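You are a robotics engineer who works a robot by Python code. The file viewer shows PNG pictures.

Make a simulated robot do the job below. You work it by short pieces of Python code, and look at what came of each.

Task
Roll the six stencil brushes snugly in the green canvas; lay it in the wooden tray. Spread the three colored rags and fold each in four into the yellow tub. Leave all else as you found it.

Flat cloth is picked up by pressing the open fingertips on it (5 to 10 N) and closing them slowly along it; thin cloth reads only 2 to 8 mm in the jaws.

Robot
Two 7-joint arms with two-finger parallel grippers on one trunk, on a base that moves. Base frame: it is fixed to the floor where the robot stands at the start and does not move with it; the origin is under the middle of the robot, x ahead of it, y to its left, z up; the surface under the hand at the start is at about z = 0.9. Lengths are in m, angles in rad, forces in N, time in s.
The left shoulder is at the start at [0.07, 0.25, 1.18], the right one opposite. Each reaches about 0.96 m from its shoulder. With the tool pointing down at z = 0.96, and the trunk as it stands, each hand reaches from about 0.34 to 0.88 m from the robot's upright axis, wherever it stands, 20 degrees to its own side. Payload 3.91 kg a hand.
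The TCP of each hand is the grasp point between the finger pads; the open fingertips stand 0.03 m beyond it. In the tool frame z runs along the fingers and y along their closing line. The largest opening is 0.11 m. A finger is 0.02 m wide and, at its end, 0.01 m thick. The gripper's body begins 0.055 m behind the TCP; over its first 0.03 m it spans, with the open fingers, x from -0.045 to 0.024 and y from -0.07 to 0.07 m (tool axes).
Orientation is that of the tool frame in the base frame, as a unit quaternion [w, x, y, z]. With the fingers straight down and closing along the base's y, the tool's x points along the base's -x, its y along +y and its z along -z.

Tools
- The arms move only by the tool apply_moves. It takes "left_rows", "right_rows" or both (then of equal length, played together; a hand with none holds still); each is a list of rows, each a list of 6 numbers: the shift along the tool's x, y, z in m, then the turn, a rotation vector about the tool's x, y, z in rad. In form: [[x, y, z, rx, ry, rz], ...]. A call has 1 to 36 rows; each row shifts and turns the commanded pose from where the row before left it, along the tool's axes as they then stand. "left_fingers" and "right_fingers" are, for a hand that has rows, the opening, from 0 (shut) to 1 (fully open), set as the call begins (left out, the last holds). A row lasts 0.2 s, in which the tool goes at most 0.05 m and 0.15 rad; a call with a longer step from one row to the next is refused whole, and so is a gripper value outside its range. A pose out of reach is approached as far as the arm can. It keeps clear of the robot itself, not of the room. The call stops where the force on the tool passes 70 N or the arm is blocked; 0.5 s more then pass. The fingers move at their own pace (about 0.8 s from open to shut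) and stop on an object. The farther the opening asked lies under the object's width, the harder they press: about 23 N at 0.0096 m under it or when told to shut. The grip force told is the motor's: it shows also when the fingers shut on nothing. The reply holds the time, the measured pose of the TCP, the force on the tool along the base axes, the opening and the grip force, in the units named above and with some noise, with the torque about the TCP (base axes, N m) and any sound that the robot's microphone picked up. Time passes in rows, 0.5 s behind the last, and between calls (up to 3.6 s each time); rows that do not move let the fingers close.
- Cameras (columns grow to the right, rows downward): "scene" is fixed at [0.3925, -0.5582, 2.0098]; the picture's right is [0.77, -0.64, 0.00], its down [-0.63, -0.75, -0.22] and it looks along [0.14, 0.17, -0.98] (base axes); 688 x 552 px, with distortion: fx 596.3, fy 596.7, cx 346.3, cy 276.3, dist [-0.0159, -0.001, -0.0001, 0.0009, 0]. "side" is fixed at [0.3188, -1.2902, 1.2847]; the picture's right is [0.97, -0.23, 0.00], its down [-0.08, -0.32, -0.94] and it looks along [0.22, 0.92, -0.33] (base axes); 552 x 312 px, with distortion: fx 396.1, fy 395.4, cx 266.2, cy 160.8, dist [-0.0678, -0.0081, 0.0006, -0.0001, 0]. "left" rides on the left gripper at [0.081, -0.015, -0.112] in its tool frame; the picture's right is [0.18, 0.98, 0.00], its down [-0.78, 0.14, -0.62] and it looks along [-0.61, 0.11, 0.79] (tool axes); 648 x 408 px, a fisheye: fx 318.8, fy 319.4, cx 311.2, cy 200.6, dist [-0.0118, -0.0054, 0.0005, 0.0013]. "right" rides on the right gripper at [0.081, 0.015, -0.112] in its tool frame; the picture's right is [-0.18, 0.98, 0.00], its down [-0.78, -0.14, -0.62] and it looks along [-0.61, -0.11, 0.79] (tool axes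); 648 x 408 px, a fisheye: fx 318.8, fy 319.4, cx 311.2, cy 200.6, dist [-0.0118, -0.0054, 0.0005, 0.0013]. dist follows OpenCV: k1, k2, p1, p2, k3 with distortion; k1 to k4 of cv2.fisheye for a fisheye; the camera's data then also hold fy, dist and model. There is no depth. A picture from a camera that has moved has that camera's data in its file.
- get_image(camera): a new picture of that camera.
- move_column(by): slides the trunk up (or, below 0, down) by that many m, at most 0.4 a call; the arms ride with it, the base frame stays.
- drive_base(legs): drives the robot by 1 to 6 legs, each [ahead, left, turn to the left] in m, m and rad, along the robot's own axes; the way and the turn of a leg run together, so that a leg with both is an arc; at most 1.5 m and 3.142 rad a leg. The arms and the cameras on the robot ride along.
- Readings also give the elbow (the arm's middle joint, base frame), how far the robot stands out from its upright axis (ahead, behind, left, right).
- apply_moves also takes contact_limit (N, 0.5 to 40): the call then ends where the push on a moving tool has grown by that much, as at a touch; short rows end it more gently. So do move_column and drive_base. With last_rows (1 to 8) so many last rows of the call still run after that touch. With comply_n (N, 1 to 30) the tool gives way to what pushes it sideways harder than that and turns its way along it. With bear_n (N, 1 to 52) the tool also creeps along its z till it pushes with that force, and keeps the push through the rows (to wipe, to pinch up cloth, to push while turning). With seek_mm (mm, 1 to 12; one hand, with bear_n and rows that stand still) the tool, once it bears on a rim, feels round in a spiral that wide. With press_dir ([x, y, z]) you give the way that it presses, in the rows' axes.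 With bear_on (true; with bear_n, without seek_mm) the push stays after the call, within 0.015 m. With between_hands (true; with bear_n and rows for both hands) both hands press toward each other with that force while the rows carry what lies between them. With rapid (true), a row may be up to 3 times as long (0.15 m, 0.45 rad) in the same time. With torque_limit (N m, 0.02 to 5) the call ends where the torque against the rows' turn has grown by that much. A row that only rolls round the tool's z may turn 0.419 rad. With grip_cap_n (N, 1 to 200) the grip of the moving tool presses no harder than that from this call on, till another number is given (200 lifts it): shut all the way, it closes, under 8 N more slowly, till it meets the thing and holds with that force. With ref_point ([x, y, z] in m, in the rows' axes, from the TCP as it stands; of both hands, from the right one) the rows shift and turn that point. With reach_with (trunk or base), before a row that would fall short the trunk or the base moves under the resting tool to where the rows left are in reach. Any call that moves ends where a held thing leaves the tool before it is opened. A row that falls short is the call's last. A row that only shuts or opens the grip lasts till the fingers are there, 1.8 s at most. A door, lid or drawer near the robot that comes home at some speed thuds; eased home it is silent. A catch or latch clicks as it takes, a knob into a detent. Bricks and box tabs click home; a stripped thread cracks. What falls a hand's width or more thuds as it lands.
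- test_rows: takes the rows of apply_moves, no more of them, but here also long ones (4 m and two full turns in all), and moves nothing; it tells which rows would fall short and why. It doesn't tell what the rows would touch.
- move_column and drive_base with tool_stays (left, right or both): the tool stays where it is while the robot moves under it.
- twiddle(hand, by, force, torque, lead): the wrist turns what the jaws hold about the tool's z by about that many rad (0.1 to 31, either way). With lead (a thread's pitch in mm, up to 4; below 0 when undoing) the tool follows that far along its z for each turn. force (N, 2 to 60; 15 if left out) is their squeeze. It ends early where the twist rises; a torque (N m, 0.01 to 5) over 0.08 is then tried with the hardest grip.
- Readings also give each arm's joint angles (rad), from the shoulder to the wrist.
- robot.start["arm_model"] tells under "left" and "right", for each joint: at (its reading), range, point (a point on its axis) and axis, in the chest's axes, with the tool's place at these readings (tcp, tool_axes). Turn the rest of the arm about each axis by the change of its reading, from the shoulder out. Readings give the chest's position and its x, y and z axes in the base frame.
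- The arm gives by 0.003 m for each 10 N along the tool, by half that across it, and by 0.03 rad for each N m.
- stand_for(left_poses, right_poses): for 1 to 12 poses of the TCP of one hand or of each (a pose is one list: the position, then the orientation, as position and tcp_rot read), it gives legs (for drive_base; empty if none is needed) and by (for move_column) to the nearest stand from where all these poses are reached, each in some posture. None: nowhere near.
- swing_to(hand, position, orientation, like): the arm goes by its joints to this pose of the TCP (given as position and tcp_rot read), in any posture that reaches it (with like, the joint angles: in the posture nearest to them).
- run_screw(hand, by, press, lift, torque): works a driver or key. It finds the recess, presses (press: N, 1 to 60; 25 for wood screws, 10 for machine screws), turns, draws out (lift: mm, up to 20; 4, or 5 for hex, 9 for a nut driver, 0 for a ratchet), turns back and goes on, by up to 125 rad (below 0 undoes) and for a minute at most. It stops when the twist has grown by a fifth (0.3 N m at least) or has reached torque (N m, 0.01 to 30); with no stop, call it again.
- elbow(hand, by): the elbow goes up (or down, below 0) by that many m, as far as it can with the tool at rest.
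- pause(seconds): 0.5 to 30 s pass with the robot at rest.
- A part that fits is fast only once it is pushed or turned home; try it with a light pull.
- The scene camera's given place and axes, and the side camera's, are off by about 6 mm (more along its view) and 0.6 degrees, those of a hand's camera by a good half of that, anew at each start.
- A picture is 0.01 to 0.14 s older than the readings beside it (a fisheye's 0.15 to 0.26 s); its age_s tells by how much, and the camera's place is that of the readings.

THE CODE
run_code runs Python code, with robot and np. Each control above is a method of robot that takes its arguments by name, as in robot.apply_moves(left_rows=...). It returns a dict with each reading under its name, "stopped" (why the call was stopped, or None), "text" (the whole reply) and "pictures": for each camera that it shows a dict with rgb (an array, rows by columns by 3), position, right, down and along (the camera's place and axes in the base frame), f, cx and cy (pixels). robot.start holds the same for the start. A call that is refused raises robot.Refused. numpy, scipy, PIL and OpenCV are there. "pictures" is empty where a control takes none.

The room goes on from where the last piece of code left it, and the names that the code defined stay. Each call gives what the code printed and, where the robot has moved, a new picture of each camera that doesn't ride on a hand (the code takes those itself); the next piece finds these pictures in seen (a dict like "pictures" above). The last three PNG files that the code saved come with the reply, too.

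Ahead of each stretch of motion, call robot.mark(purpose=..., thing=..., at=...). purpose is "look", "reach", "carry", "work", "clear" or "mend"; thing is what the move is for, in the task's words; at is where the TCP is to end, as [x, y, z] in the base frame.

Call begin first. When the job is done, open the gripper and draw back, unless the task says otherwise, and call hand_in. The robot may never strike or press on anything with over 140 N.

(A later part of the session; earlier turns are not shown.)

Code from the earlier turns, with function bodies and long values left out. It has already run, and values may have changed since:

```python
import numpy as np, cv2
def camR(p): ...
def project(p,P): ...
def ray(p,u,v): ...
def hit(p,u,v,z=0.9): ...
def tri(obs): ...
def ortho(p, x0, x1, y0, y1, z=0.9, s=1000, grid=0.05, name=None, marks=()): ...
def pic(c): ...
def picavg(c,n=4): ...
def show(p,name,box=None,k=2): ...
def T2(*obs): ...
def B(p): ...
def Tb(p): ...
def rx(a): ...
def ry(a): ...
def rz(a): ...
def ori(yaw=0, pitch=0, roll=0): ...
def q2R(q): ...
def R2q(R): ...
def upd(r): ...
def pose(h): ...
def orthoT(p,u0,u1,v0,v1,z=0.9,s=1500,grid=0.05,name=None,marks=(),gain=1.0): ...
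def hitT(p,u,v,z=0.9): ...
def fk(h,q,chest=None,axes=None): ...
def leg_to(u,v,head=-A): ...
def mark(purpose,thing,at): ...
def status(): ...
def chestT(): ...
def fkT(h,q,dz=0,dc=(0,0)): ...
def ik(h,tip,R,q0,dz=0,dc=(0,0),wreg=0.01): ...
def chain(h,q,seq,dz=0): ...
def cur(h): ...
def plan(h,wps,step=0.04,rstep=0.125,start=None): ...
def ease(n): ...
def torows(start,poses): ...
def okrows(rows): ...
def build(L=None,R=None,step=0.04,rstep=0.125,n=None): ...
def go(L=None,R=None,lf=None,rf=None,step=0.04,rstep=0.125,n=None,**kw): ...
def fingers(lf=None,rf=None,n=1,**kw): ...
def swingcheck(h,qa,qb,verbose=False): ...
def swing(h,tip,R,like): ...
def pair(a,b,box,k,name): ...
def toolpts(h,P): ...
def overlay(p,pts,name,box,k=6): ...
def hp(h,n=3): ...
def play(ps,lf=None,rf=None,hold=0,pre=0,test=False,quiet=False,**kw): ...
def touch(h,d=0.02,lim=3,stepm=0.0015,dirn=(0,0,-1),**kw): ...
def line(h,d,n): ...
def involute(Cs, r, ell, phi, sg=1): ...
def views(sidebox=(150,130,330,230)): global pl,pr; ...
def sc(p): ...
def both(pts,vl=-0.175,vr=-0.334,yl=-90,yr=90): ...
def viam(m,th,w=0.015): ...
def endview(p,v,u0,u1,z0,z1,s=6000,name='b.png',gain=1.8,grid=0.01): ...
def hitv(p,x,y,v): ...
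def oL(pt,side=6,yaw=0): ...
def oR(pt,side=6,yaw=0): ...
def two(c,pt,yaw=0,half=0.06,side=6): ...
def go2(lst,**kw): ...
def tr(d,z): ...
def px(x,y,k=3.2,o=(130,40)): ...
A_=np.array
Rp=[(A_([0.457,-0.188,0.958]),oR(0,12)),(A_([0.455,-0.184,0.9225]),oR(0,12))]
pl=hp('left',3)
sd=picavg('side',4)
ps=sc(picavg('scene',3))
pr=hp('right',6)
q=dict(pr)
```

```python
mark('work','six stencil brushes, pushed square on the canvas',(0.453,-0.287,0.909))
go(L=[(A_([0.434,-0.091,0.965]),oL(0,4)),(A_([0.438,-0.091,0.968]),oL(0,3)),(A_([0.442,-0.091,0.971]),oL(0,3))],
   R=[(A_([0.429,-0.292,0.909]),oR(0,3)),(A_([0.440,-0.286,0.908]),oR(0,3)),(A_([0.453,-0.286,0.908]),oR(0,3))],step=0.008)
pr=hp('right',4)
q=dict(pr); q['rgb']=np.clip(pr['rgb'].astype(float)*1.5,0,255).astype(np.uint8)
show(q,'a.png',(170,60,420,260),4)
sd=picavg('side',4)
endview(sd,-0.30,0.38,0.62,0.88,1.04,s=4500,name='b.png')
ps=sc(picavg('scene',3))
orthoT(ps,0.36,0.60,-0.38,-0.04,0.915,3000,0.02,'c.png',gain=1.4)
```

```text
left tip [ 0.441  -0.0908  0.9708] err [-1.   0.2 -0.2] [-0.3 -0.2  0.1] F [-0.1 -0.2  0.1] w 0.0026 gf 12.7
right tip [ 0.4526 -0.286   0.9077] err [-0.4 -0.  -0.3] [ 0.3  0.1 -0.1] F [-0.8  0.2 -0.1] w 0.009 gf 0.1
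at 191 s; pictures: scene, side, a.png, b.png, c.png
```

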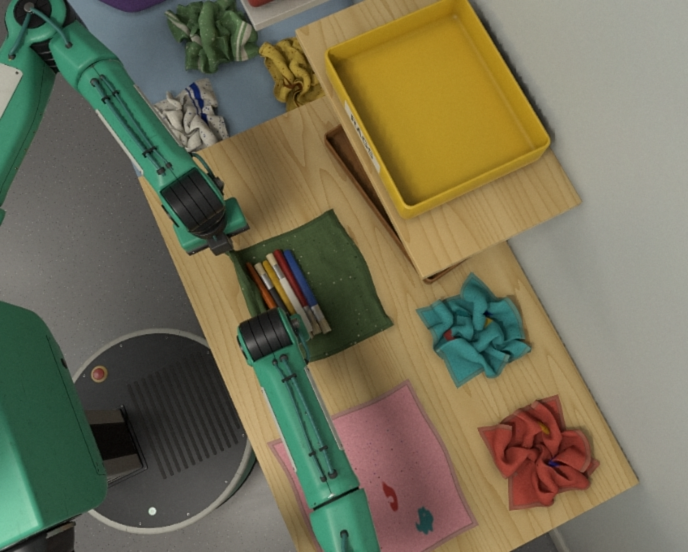

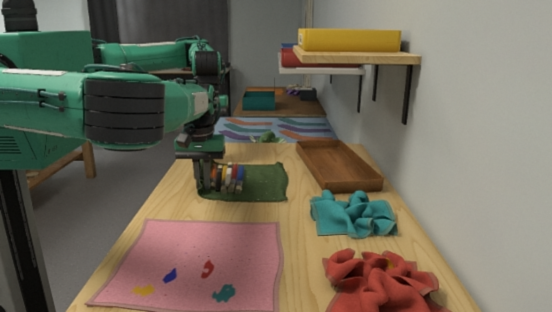

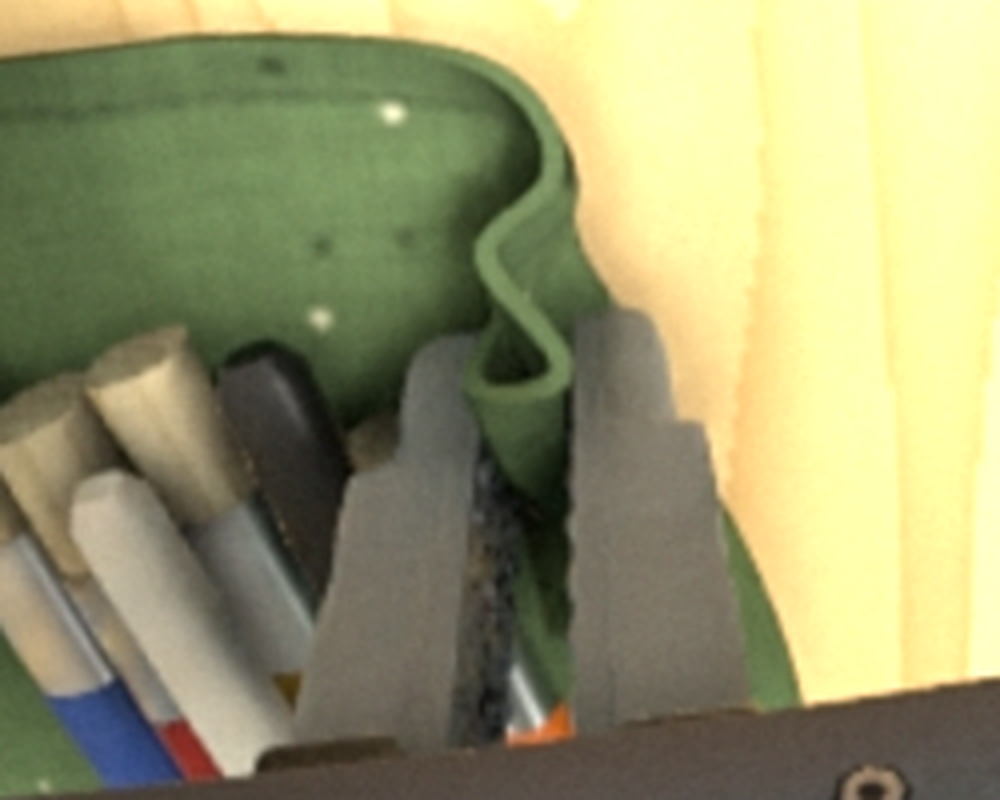

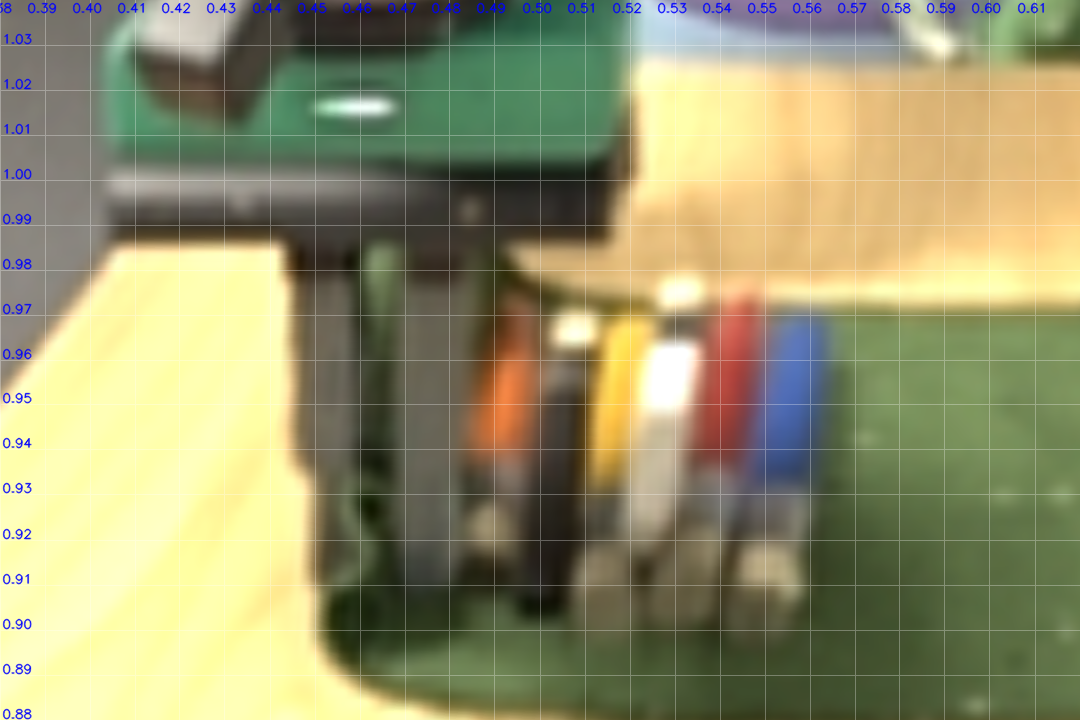

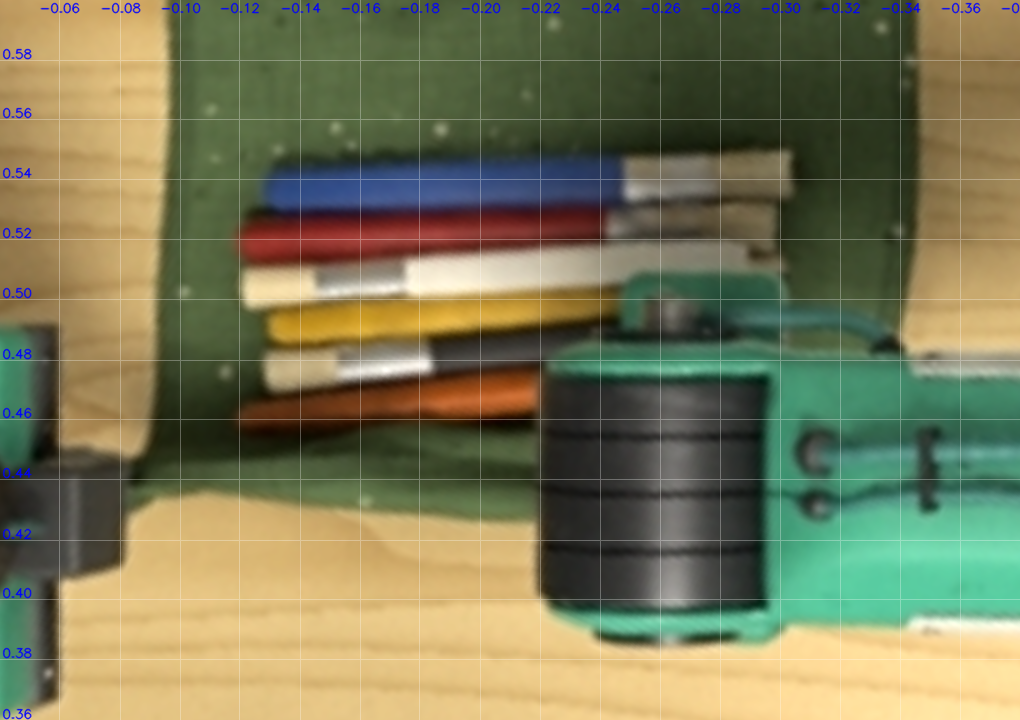

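```python
mark('reach','green canvas near flap, right end',(0.449,-0.302,0.925))
go(R=[(A_([0.449,-0.302,0.9245]),oR(0,3))],n=3)
r=fingers(rf=0,n=2,grip_cap_n=14)
mark('work','green canvas near flap, drawn up behind the brushes',(0.462,-0.302,0.962))
go(L=[(A_([0.450,-0.091,0.977]),oL(0,3))],R=[(A_([0.460,-0.303,0.958]),oR(0,3))],n=4)
pr=hp('right',4)
q=dict(pr); q['rgb']=np.clip(pr['rgb'].astype(float)*1.5,0,255).astype(np.uint8)
show(q,'a.png',(170,60,420,260),4)
sd=picavg('side',4)
endview(sd,-0.30,0.38,0.62,0.88,1.04,s=4500,name='b.png')
pl=hp('left',4)
q=dict(pl); q['rgb']=np.clip(pl['rgb'].astype(float)*1.7,0,255).astype(np.uint8)
show(q,'c.png',(220,60,470,260),4)
```

```text
right tip [ 0.4495 -0.3014  0.9249] err [0.5 0.6 0.4] [ 0.2  0.  -0.1] F [-0.3  0.3 -0.2] w 0.009 gf 0.0
right tip [ 0.4493 -0.301   0.9243] err [-0.2  0.5 -0.6] [-0.2 -0.  -0. ] F [-0.2  0.1  0. ] w 0.0027 gf 14.3
left tip [ 0.4509 -0.0905  0.9775] err [0.9 0.5 0.5] [ 0.1 -0.4  0.1] F [-0.   0.1 -0.2] w 0.0026 gf 13.7
right tip [ 0.4602 -0.3029  0.9583] err [0.2 0.1 0.3] [-0.1 -0.  -0.1] F [-0.4  0.3 -0.5] w 0.0027 gf 14.2
at 195 s; pictures: scene, side, a.png, b.png, c.png
```

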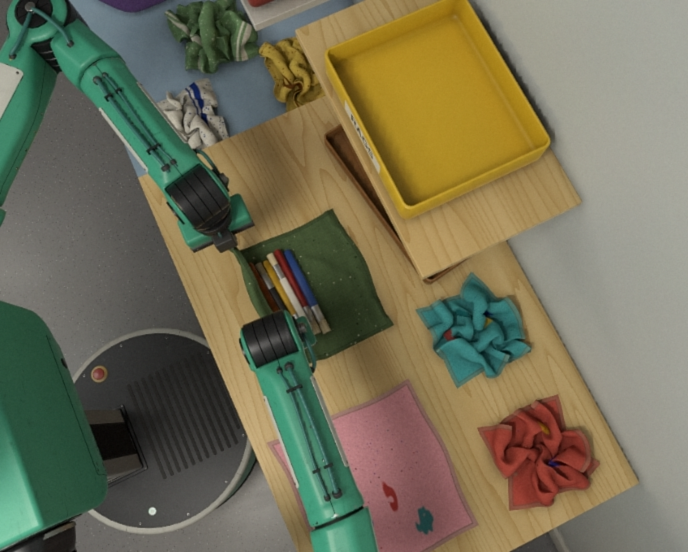

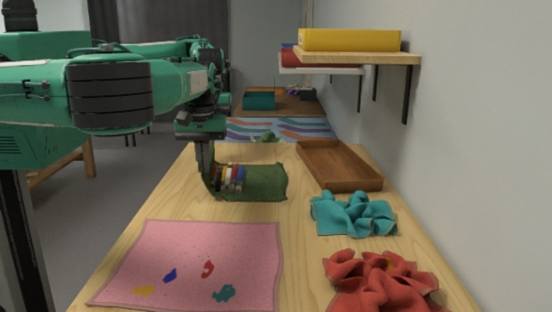

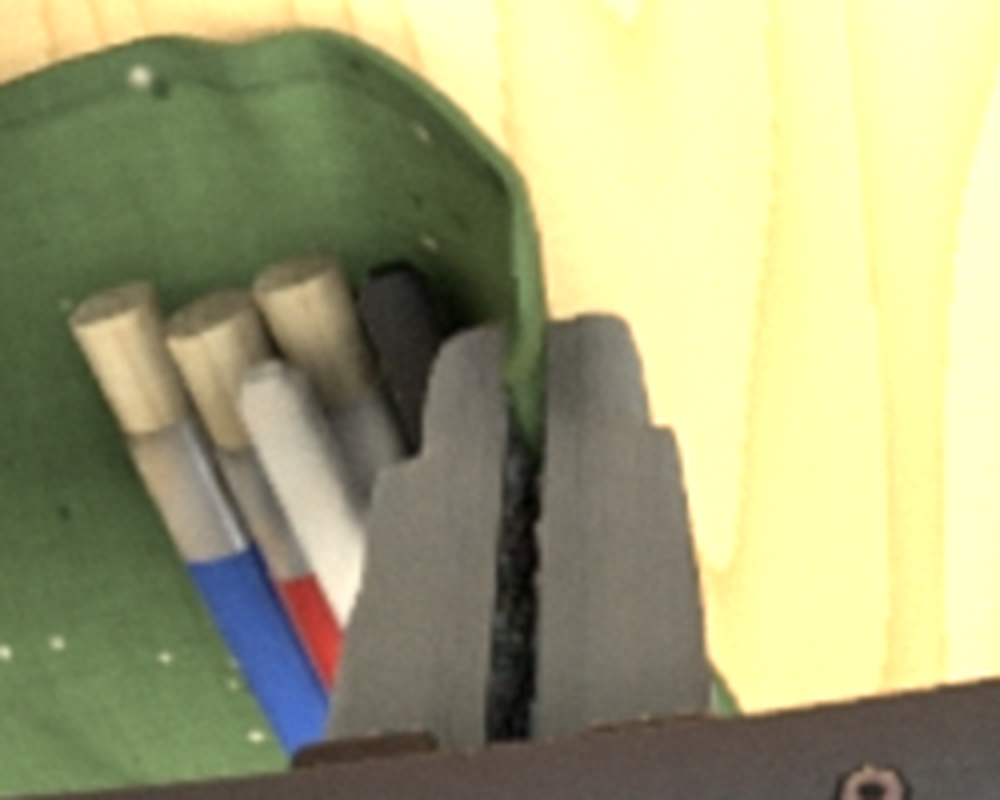

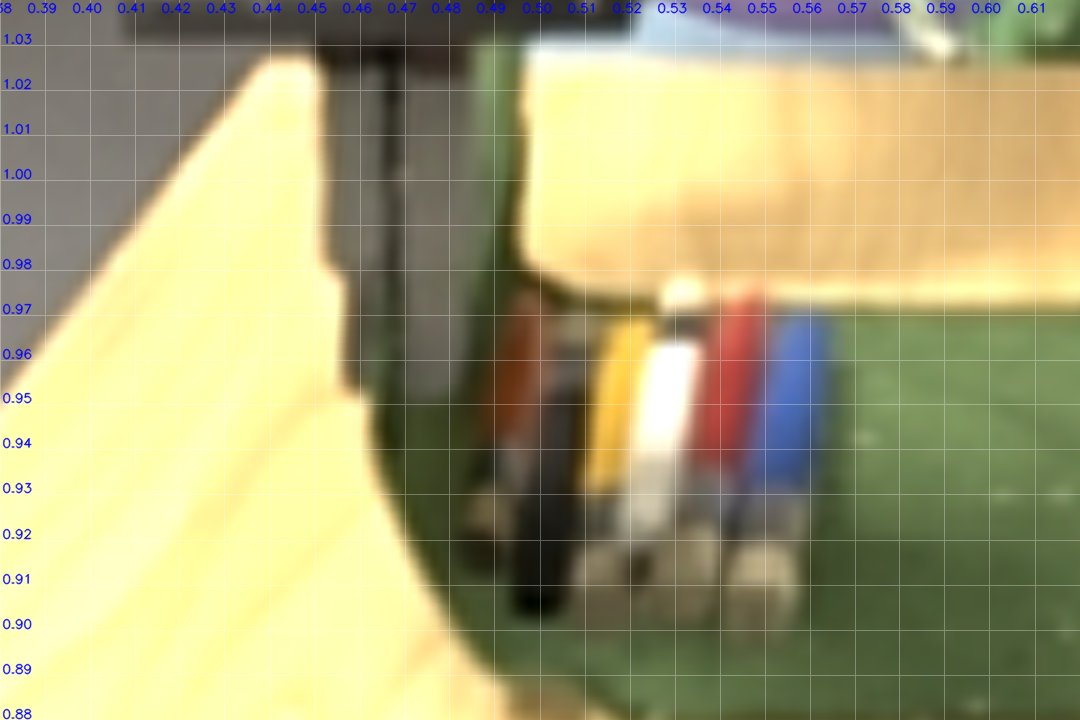

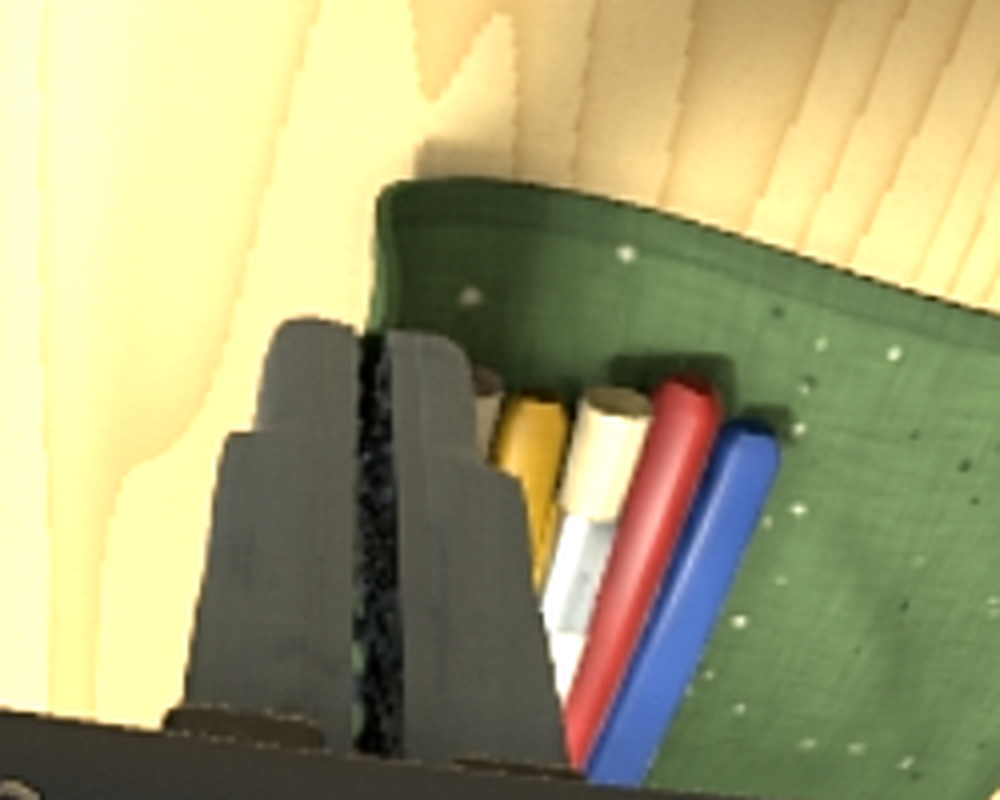

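```python
mark('work','green canvas near flap, rolling the brushes together',(0.49,-0.303,0.975))
go(L=[(A_([0.455,-0.091,0.989]),oL(0,3)),(A_([0.467,-0.091,0.998]),oL(0,3)),(A_([0.484,-0.091,0.998]),oL(3,3))],
   R=[(A_([0.466,-0.303,0.967]),oR(0,3)),(A_([0.478,-0.303,0.975]),oR(0,3)),(A_([0.492,-0.303,0.975]),oR(3,3))],step=0.006)
def looks(vs=-0.30,ub=(0.40,0.64),gain=1.5):
    pr=hp('right',4); pl=hp('left',4)
    a=np.clip(pr['rgb'].astype(float)*gain,0,255).astype(np.uint8)[40:260,170:450]
    b=np.clip(pl['rgb'].astype(float)*gain,0,255).astype(np.uint8)[40:260,190:470]
    import cv2
    from PIL import Image
    Image.fromarray(cv2.resize(np.hstack([b,a]),None,fx=2.6,fy=2.6,interpolation=cv2.INTER_CUBIC)).save('a.png')
    sd=picavg('side',4)
    endview(sd,vs,ub[0],ub[1],0.88,1.02,s=4500,name='b.png')
    ps=sc(picavg('scene',3))
    orthoT(ps,ub[0],ub[1]+0.04,-0.38,-0.04,0.92,3000,0.02,'c.png',gain=1.4)
    return pl,pr,sd,ps
pl,pr,sd,ps=looks()
```

```text
left tip [ 0.4837 -0.0921  0.9969] err [-0.3 -1.1 -1.1] [ 0.1  0.1 -0.2] F [-0.3 -0.4  0.1] w 0.0026 gf 13.4
right tip [ 0.4911 -0.3033  0.9753] err [-0.9 -0.3  0.3] [ 0.2 -0.1  0.1] F [-0.6  0.3 -0.5] w 0.0027 gf 14.2
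at 197 s; pictures: scene, side, a.png, b.png, c.png
```

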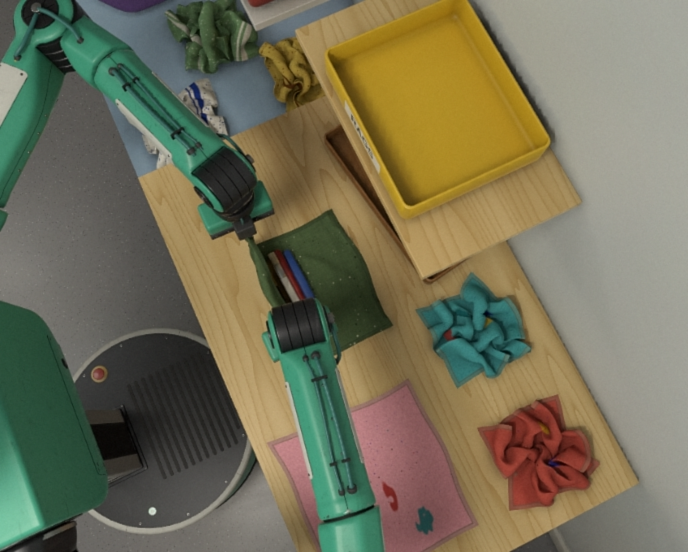

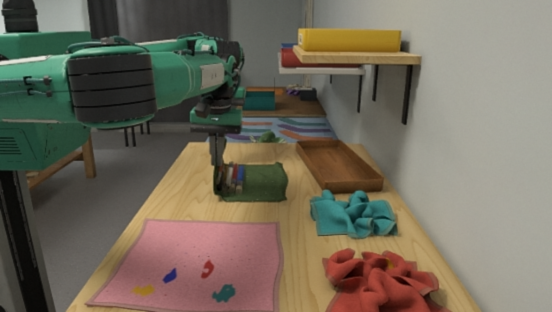

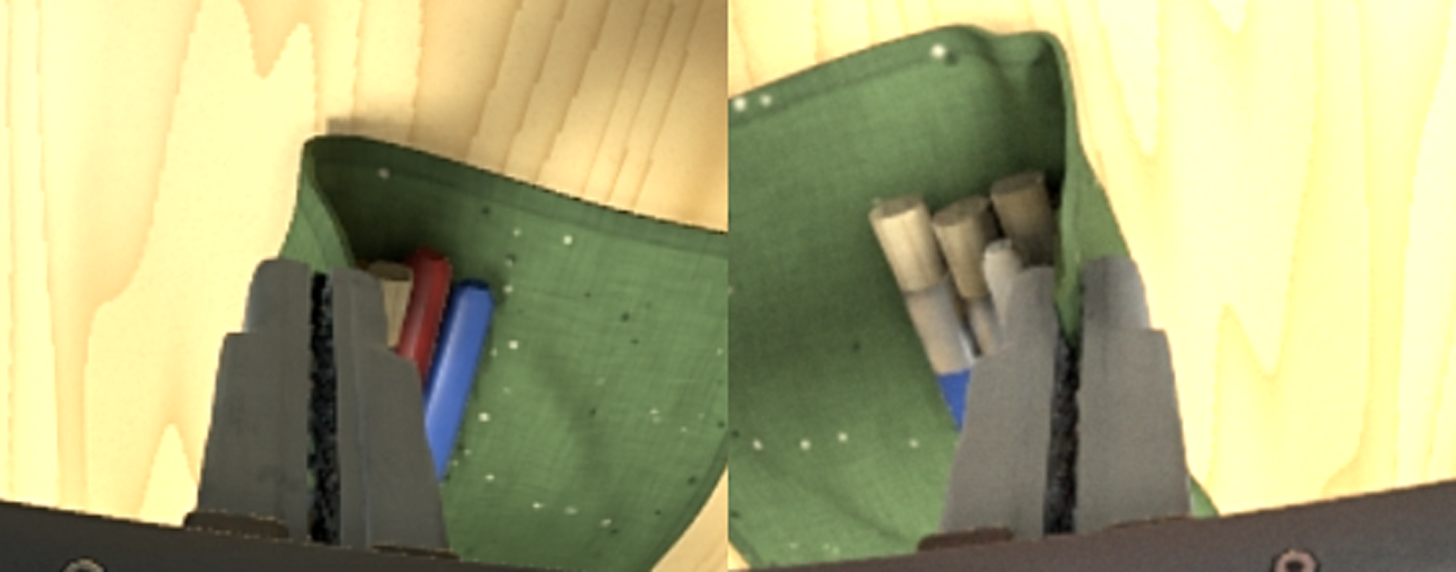

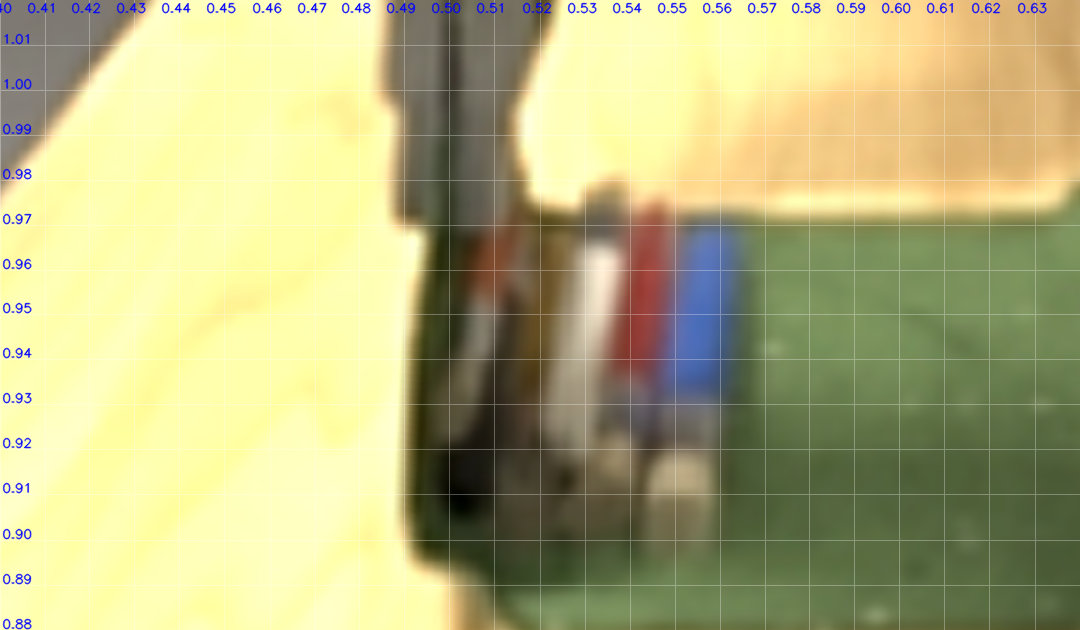

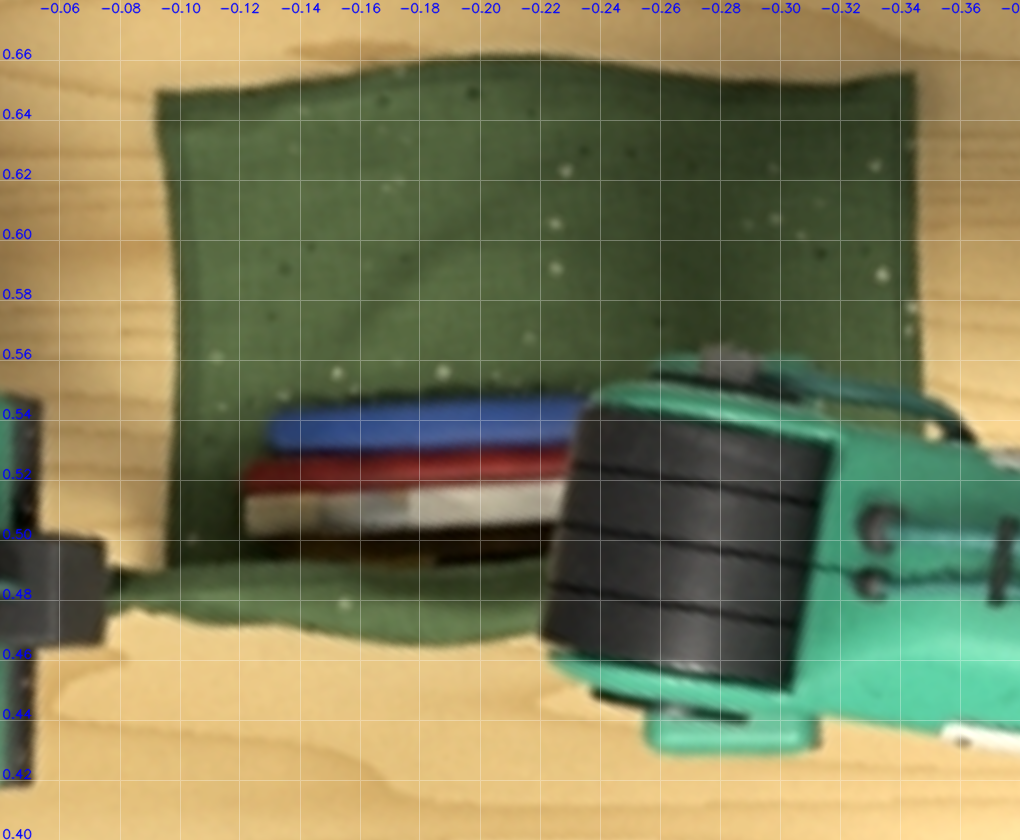

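```python
def inv_pt(c,ell,phi,r=0.009):
    # string leaves a circle (centre c) clockwise; phi = lean from upright toward +u; ell = free length at phi=0
    t=np.radians(phi); tp=np.array([c[0]-r*np.cos(t),c[1]+r*np.sin(t)])
    return tp+(ell-r*t)*np.array([np.sin(t),np.cos(t)])
Lp=[];Rp=[]
for phi,pt in [(22,8),(38,16),(54,24),(70,32),(84,39),(94,43)]:
    a=inv_pt((0.487,0.9245),0.0735,phi); b=inv_pt((0.499,0.9215),0.0545,phi)
    Lp.append((A_([a[0],-0.092,a[1]]),oL(pt,3))); Rp.append((A_([b[0],-0.303,b[1]]),oR(pt,3)))
    print(np.round(a,4),np.round(b,4))
mark('work','green canvas near flap, laid over the brushes',Rp[-1][0])
go(L=Lp,R=Rp,test=True)
go(L=Lp,R=Rp,step=0.012)
pl,pr,sd,ps=looks()
```

```text
[0.5049 0.9928] [0.5098 0.9722]
[0.5215 0.9833] [0.5218 0.9653]
[0.5343 0.97  ] [0.5309 0.9558]
[0.5427 0.9543] [0.5368 0.9448]
[0.546  0.9398] [0.5391 0.9348]
[0.5462 0.9294] [0.5393 0.9277]
every row is in reach
left tip [ 0.5461 -0.0917  0.9293] err [-0.1  0.3 -0.1] [-0.1  0.   0.2] F [0.1 0.  0. ] w 0.0026 gf 13.2
right tip [ 0.5391 -0.3023  0.9274] err [-0.2  0.7 -0.4] [-0.1 -0.1  0.3] F [0.5 1.  0.7] w 0.0027 gf 13.4
at 200 s; pictures: scene, side, a.png, b.png, c.png
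```

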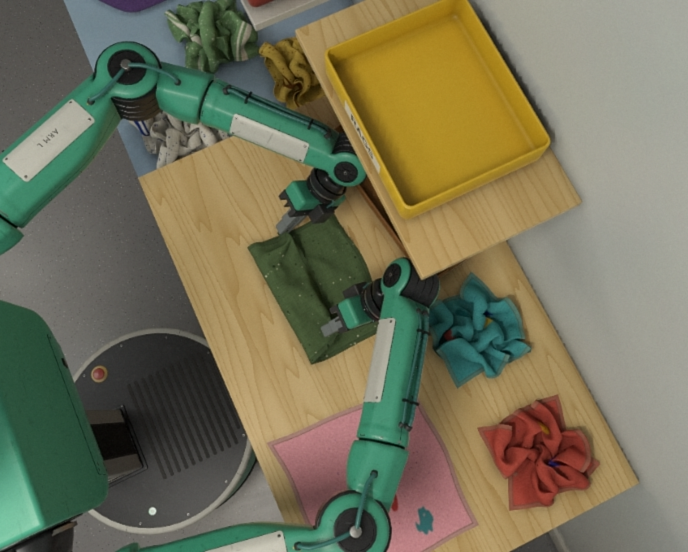

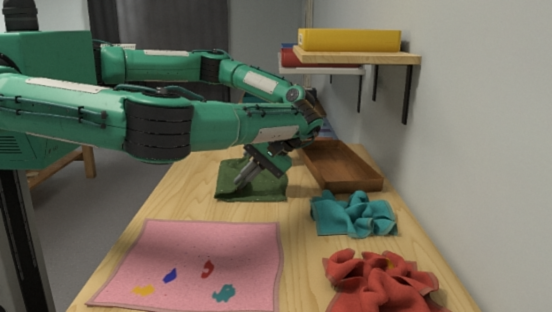

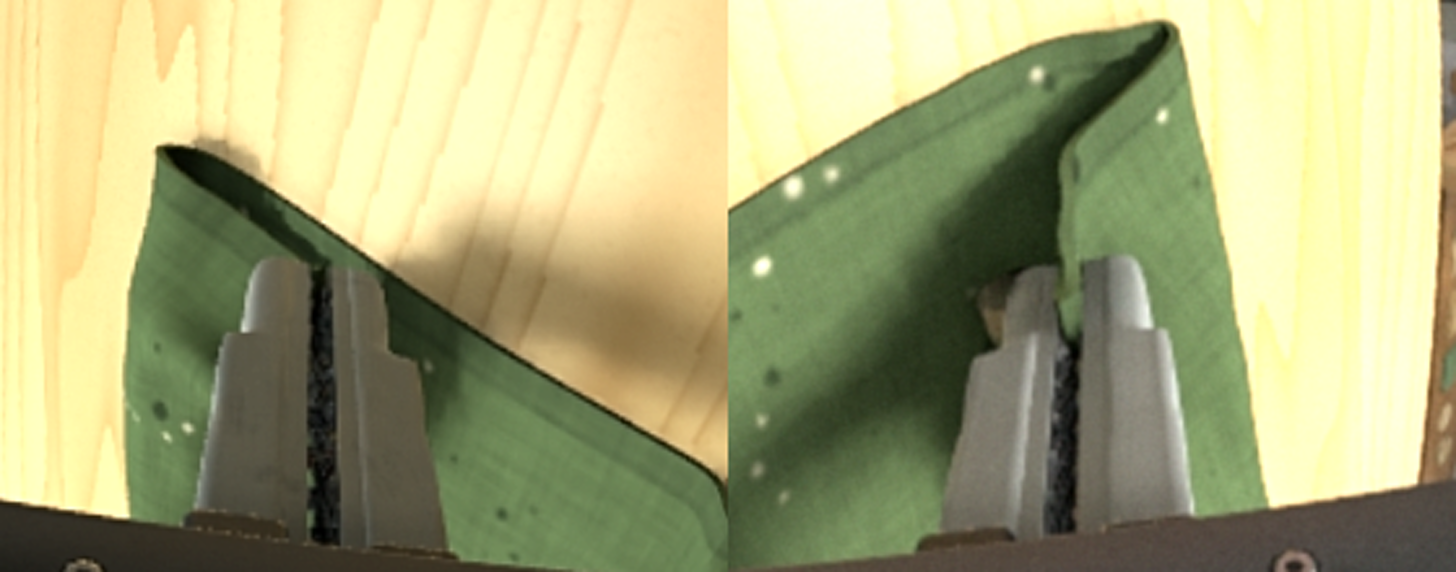

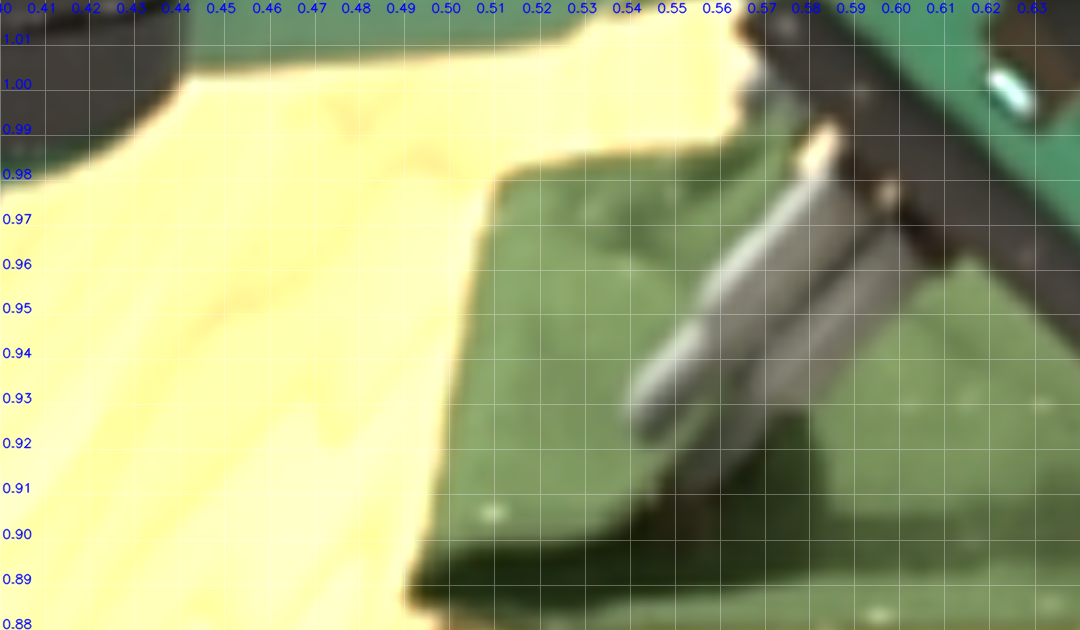

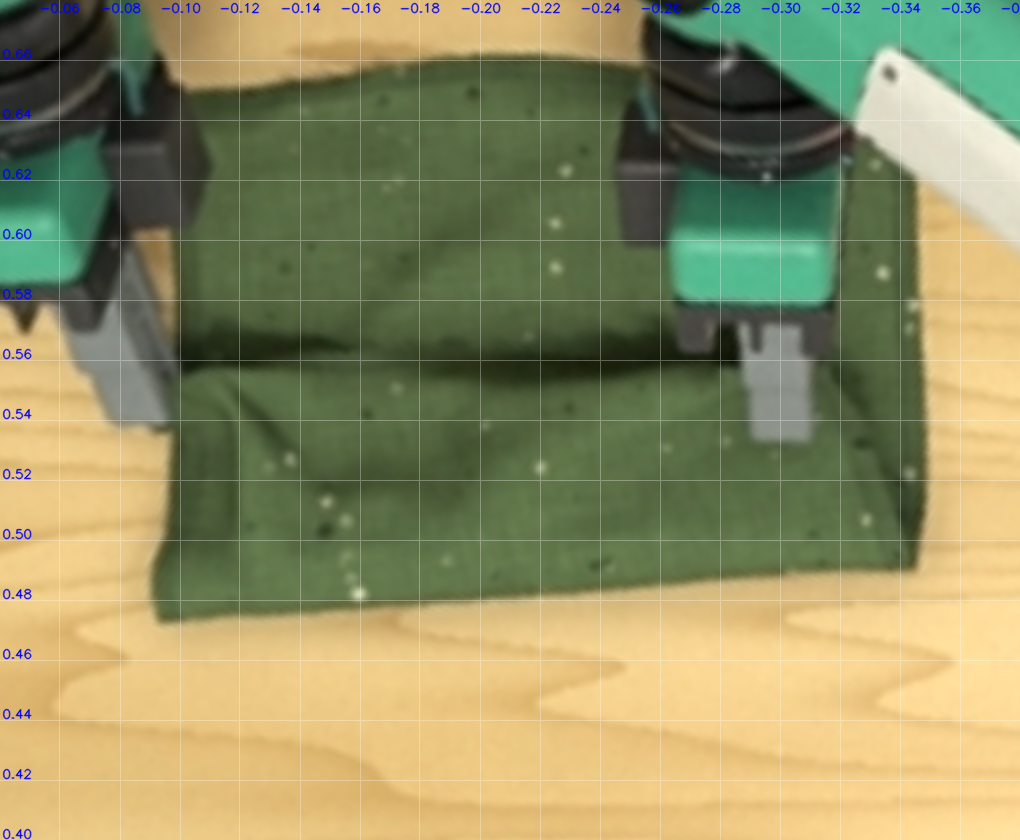

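```python
def shelf_gap(ps):
    # least distance of the wrist centre from the shelf's slab (u>0.685, z 1.207..1.224), for poses (p,R)
    out=[]
    for p,R in ps:
        w=p-R[:,2]*0.22
        du=max(0.685-w[0],0); dz=max(1.207-w[2],w[2]-1.224,0)
        out.append(np.hypot(du,dz))
    return np.round(out,3)
Lp=[(A_([0.551,-0.092,0.935]),oL(41,3)),(A_([0.566,-0.095,0.938]),oL(32,3)),(A_([0.585,-0.103,0.932]),oL(14,2)),(A_([0.630,-0.112,0.922]),oL(-2,0))]
Rp=[(A_([0.545,-0.303,0.934]),oR(41,3)),(A_([0.565,-0.306,0.938]),oR(32,3)),(A_([0.586,-0.315,0.930]),oR(14,2)),(A_([0.634,-0.325,0.919]),oR(-2,0))]
print(shelf_gap(Lp),shelf_gap(Rp))
mark('clear','green canvas near flap',Rp[1][0])
go(L=Lp[:2],R=Rp[:2],lf=0.013,rf=0.013,step=0.01)
mark('reach','green canvas far edge',Rp[-1][0])
go(L=Lp[2:],R=Rp[2:],lf=0.03,rf=0.03)
pl,pr,sd,ps=looks(ub=(0.44,0.68))
orthoT(pl,0.56,0.70,-0.17,-0.05,0.905,5000,0.01,'l.png',gain=1.4)
orthoT(pr,0.56,0.70,-0.39,-0.27,0.902,5000,0.01,'r.png',gain=1.4)
from PIL import Image
Image.fromarray(np.hstack([np.array(Image.open('l.png')),np.array(Image.open('r.png'))])).save('a.png')
Image.open('b.png').save('b.png');Image.open('c.png').save('c.png')
```

```text
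[0.106 0.083 0.077 0.09 ] [0.107 0.083 0.078 0.09 ]
left tip [ 0.566  -0.0945  0.9385] err [-0.   0.5  0.5] [-0.   0.4 -0.3] F [-0.  -0.3 -0.1] w 0.0125 gf 0.0
right tip [ 0.5654 -0.307   0.9379] err [ 0.4 -1.  -0.1] [-0.2  0.3 -0.1] F [-0.3  1.2  0.5] w 0.0126 gf 0.0
left tip [ 0.63   -0.1125  0.9221] err [-0.  -0.5  0.1] [ 0.2 -0.   0.1] F [-0.  -0.2  0. ] w 0.0294 gf 0.0
right tip [ 0.6344 -0.3254  0.9195] err [ 0.4 -0.4  0.5] [-0.2  0.1  0.1] F [-0.5  0.4  0.1] w 0.0298 gf 0.0
at 203 s; pictures: scene, side, a.png, b.png, c.png
```

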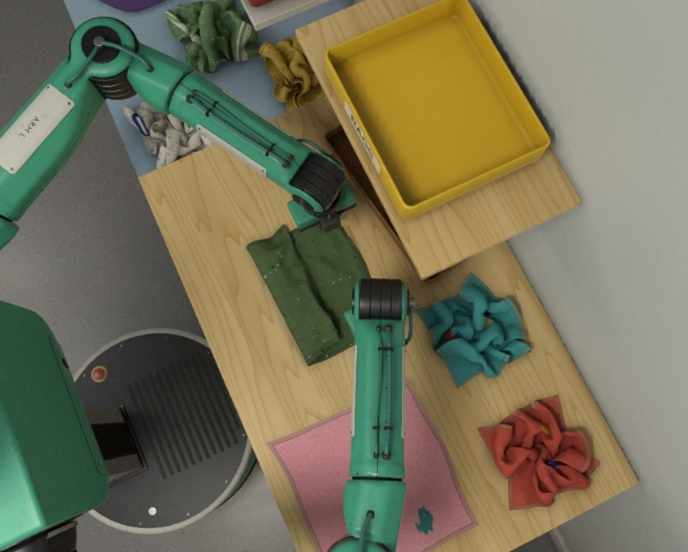

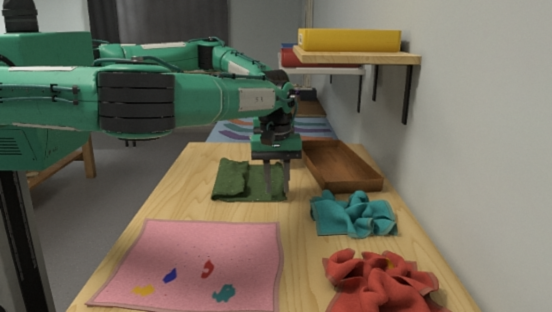

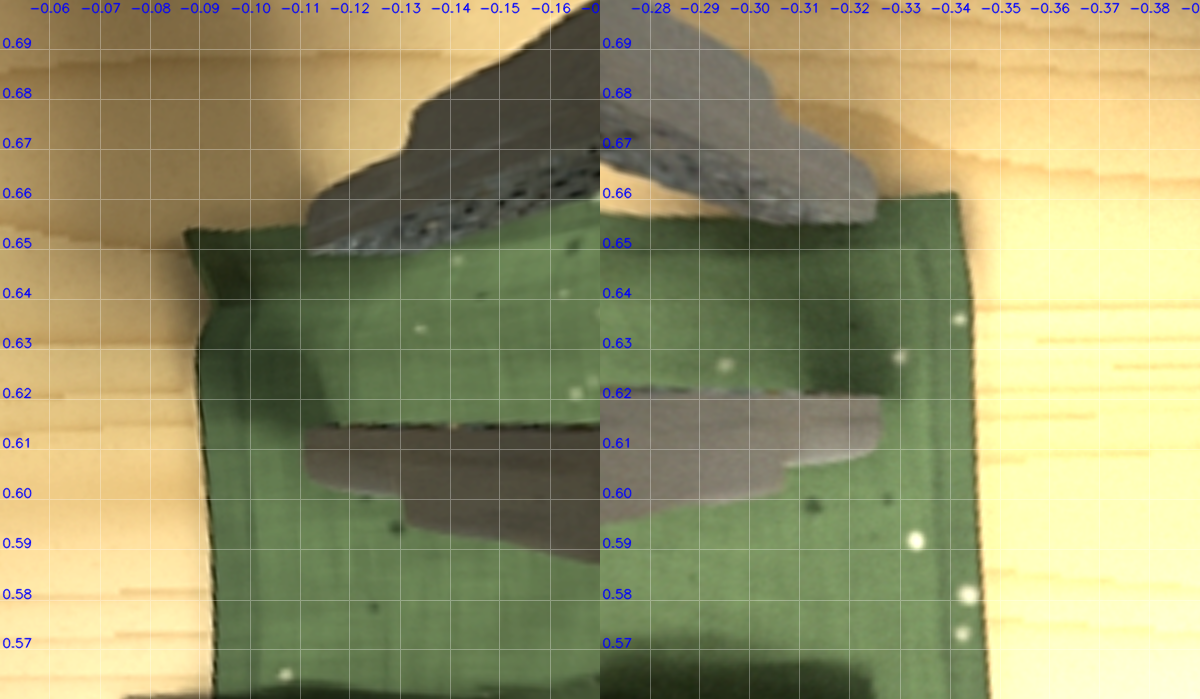

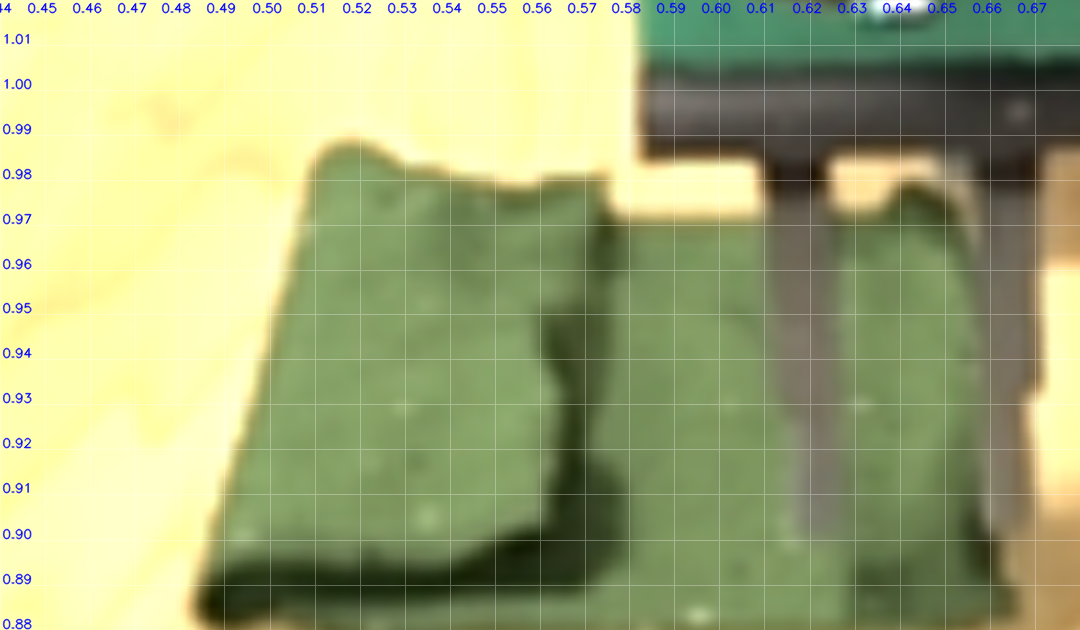

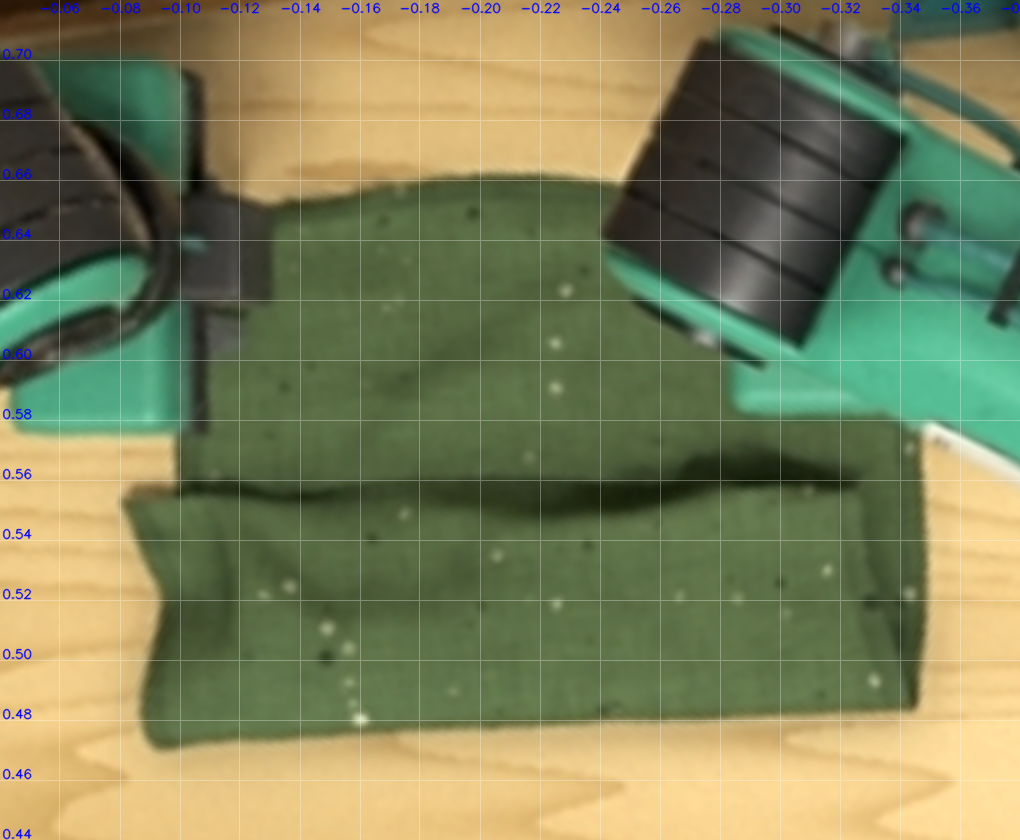

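```python
mark('reach','green canvas far edge',(0.647,-0.326,0.9015))
go(L=[(A_([0.642,-0.111,0.916]),oL(-1,0)),(A_([0.643,-0.111,0.9055]),oL(0,0))],R=[(A_([0.646,-0.326,0.913]),oR(-1,0)),(A_([0.647,-0.326,0.9025]),oR(0,0))])
r=play({h:[cur(h)]*3 for h in ('left','right')},bear_n=6)
r=play({h:line(h,[-0.012,0,0],9) for h in ('left','right')},lf=0,rf=0,bear_n=6,grip_cap_n=7.5,hold=1)
pl,pr,sd,ps=looks(ub=(0.44,0.68))
```

```text
left tip [ 0.6428 -0.1101  0.9056] err [-0.2  0.9  0.1] [ 0.  -0.3  0.1] F [-0.1  0.2  0. ] w 0.0294 gf 0.1
right tip [ 0.6462 -0.3252  0.9017] err [-0.8  0.8 -0.8] [ 0.1 -0.1 -0.5] F [-0.4  0.2  0.6] w 0.0298 gf 0.0
left tip [ 0.6425 -0.1105  0.9043] err [-0.3 -0.4 -1.3] [-0.1 -0.1 -0. ] F [1.2 0.8 8.4] w 0.0293 gf 0.1
right tip [ 0.6463 -0.3252  0.9014] err [ 0.1  0.  -0.3] [0. 0. 0.] F [-0.5  0.8  6.7] w 0.0298 gf 0.1
left tip [ 0.6319 -0.1105  0.9041] err [ 1.3 -0.  -0.2] [0.  0.3 0. ] F [ 1.4 -0.3  5.6] w 0.0082 gf 6.6
right tip [ 0.6354 -0.3251  0.9013] err [ 1.2  0.1 -0.1] [ 0.1  0.1 -0.2] F [0.9 0.3 5.7] w 0.0067 gf 13.5
at 207 s; pictures: scene, side, a.png, b.png, c.png
```

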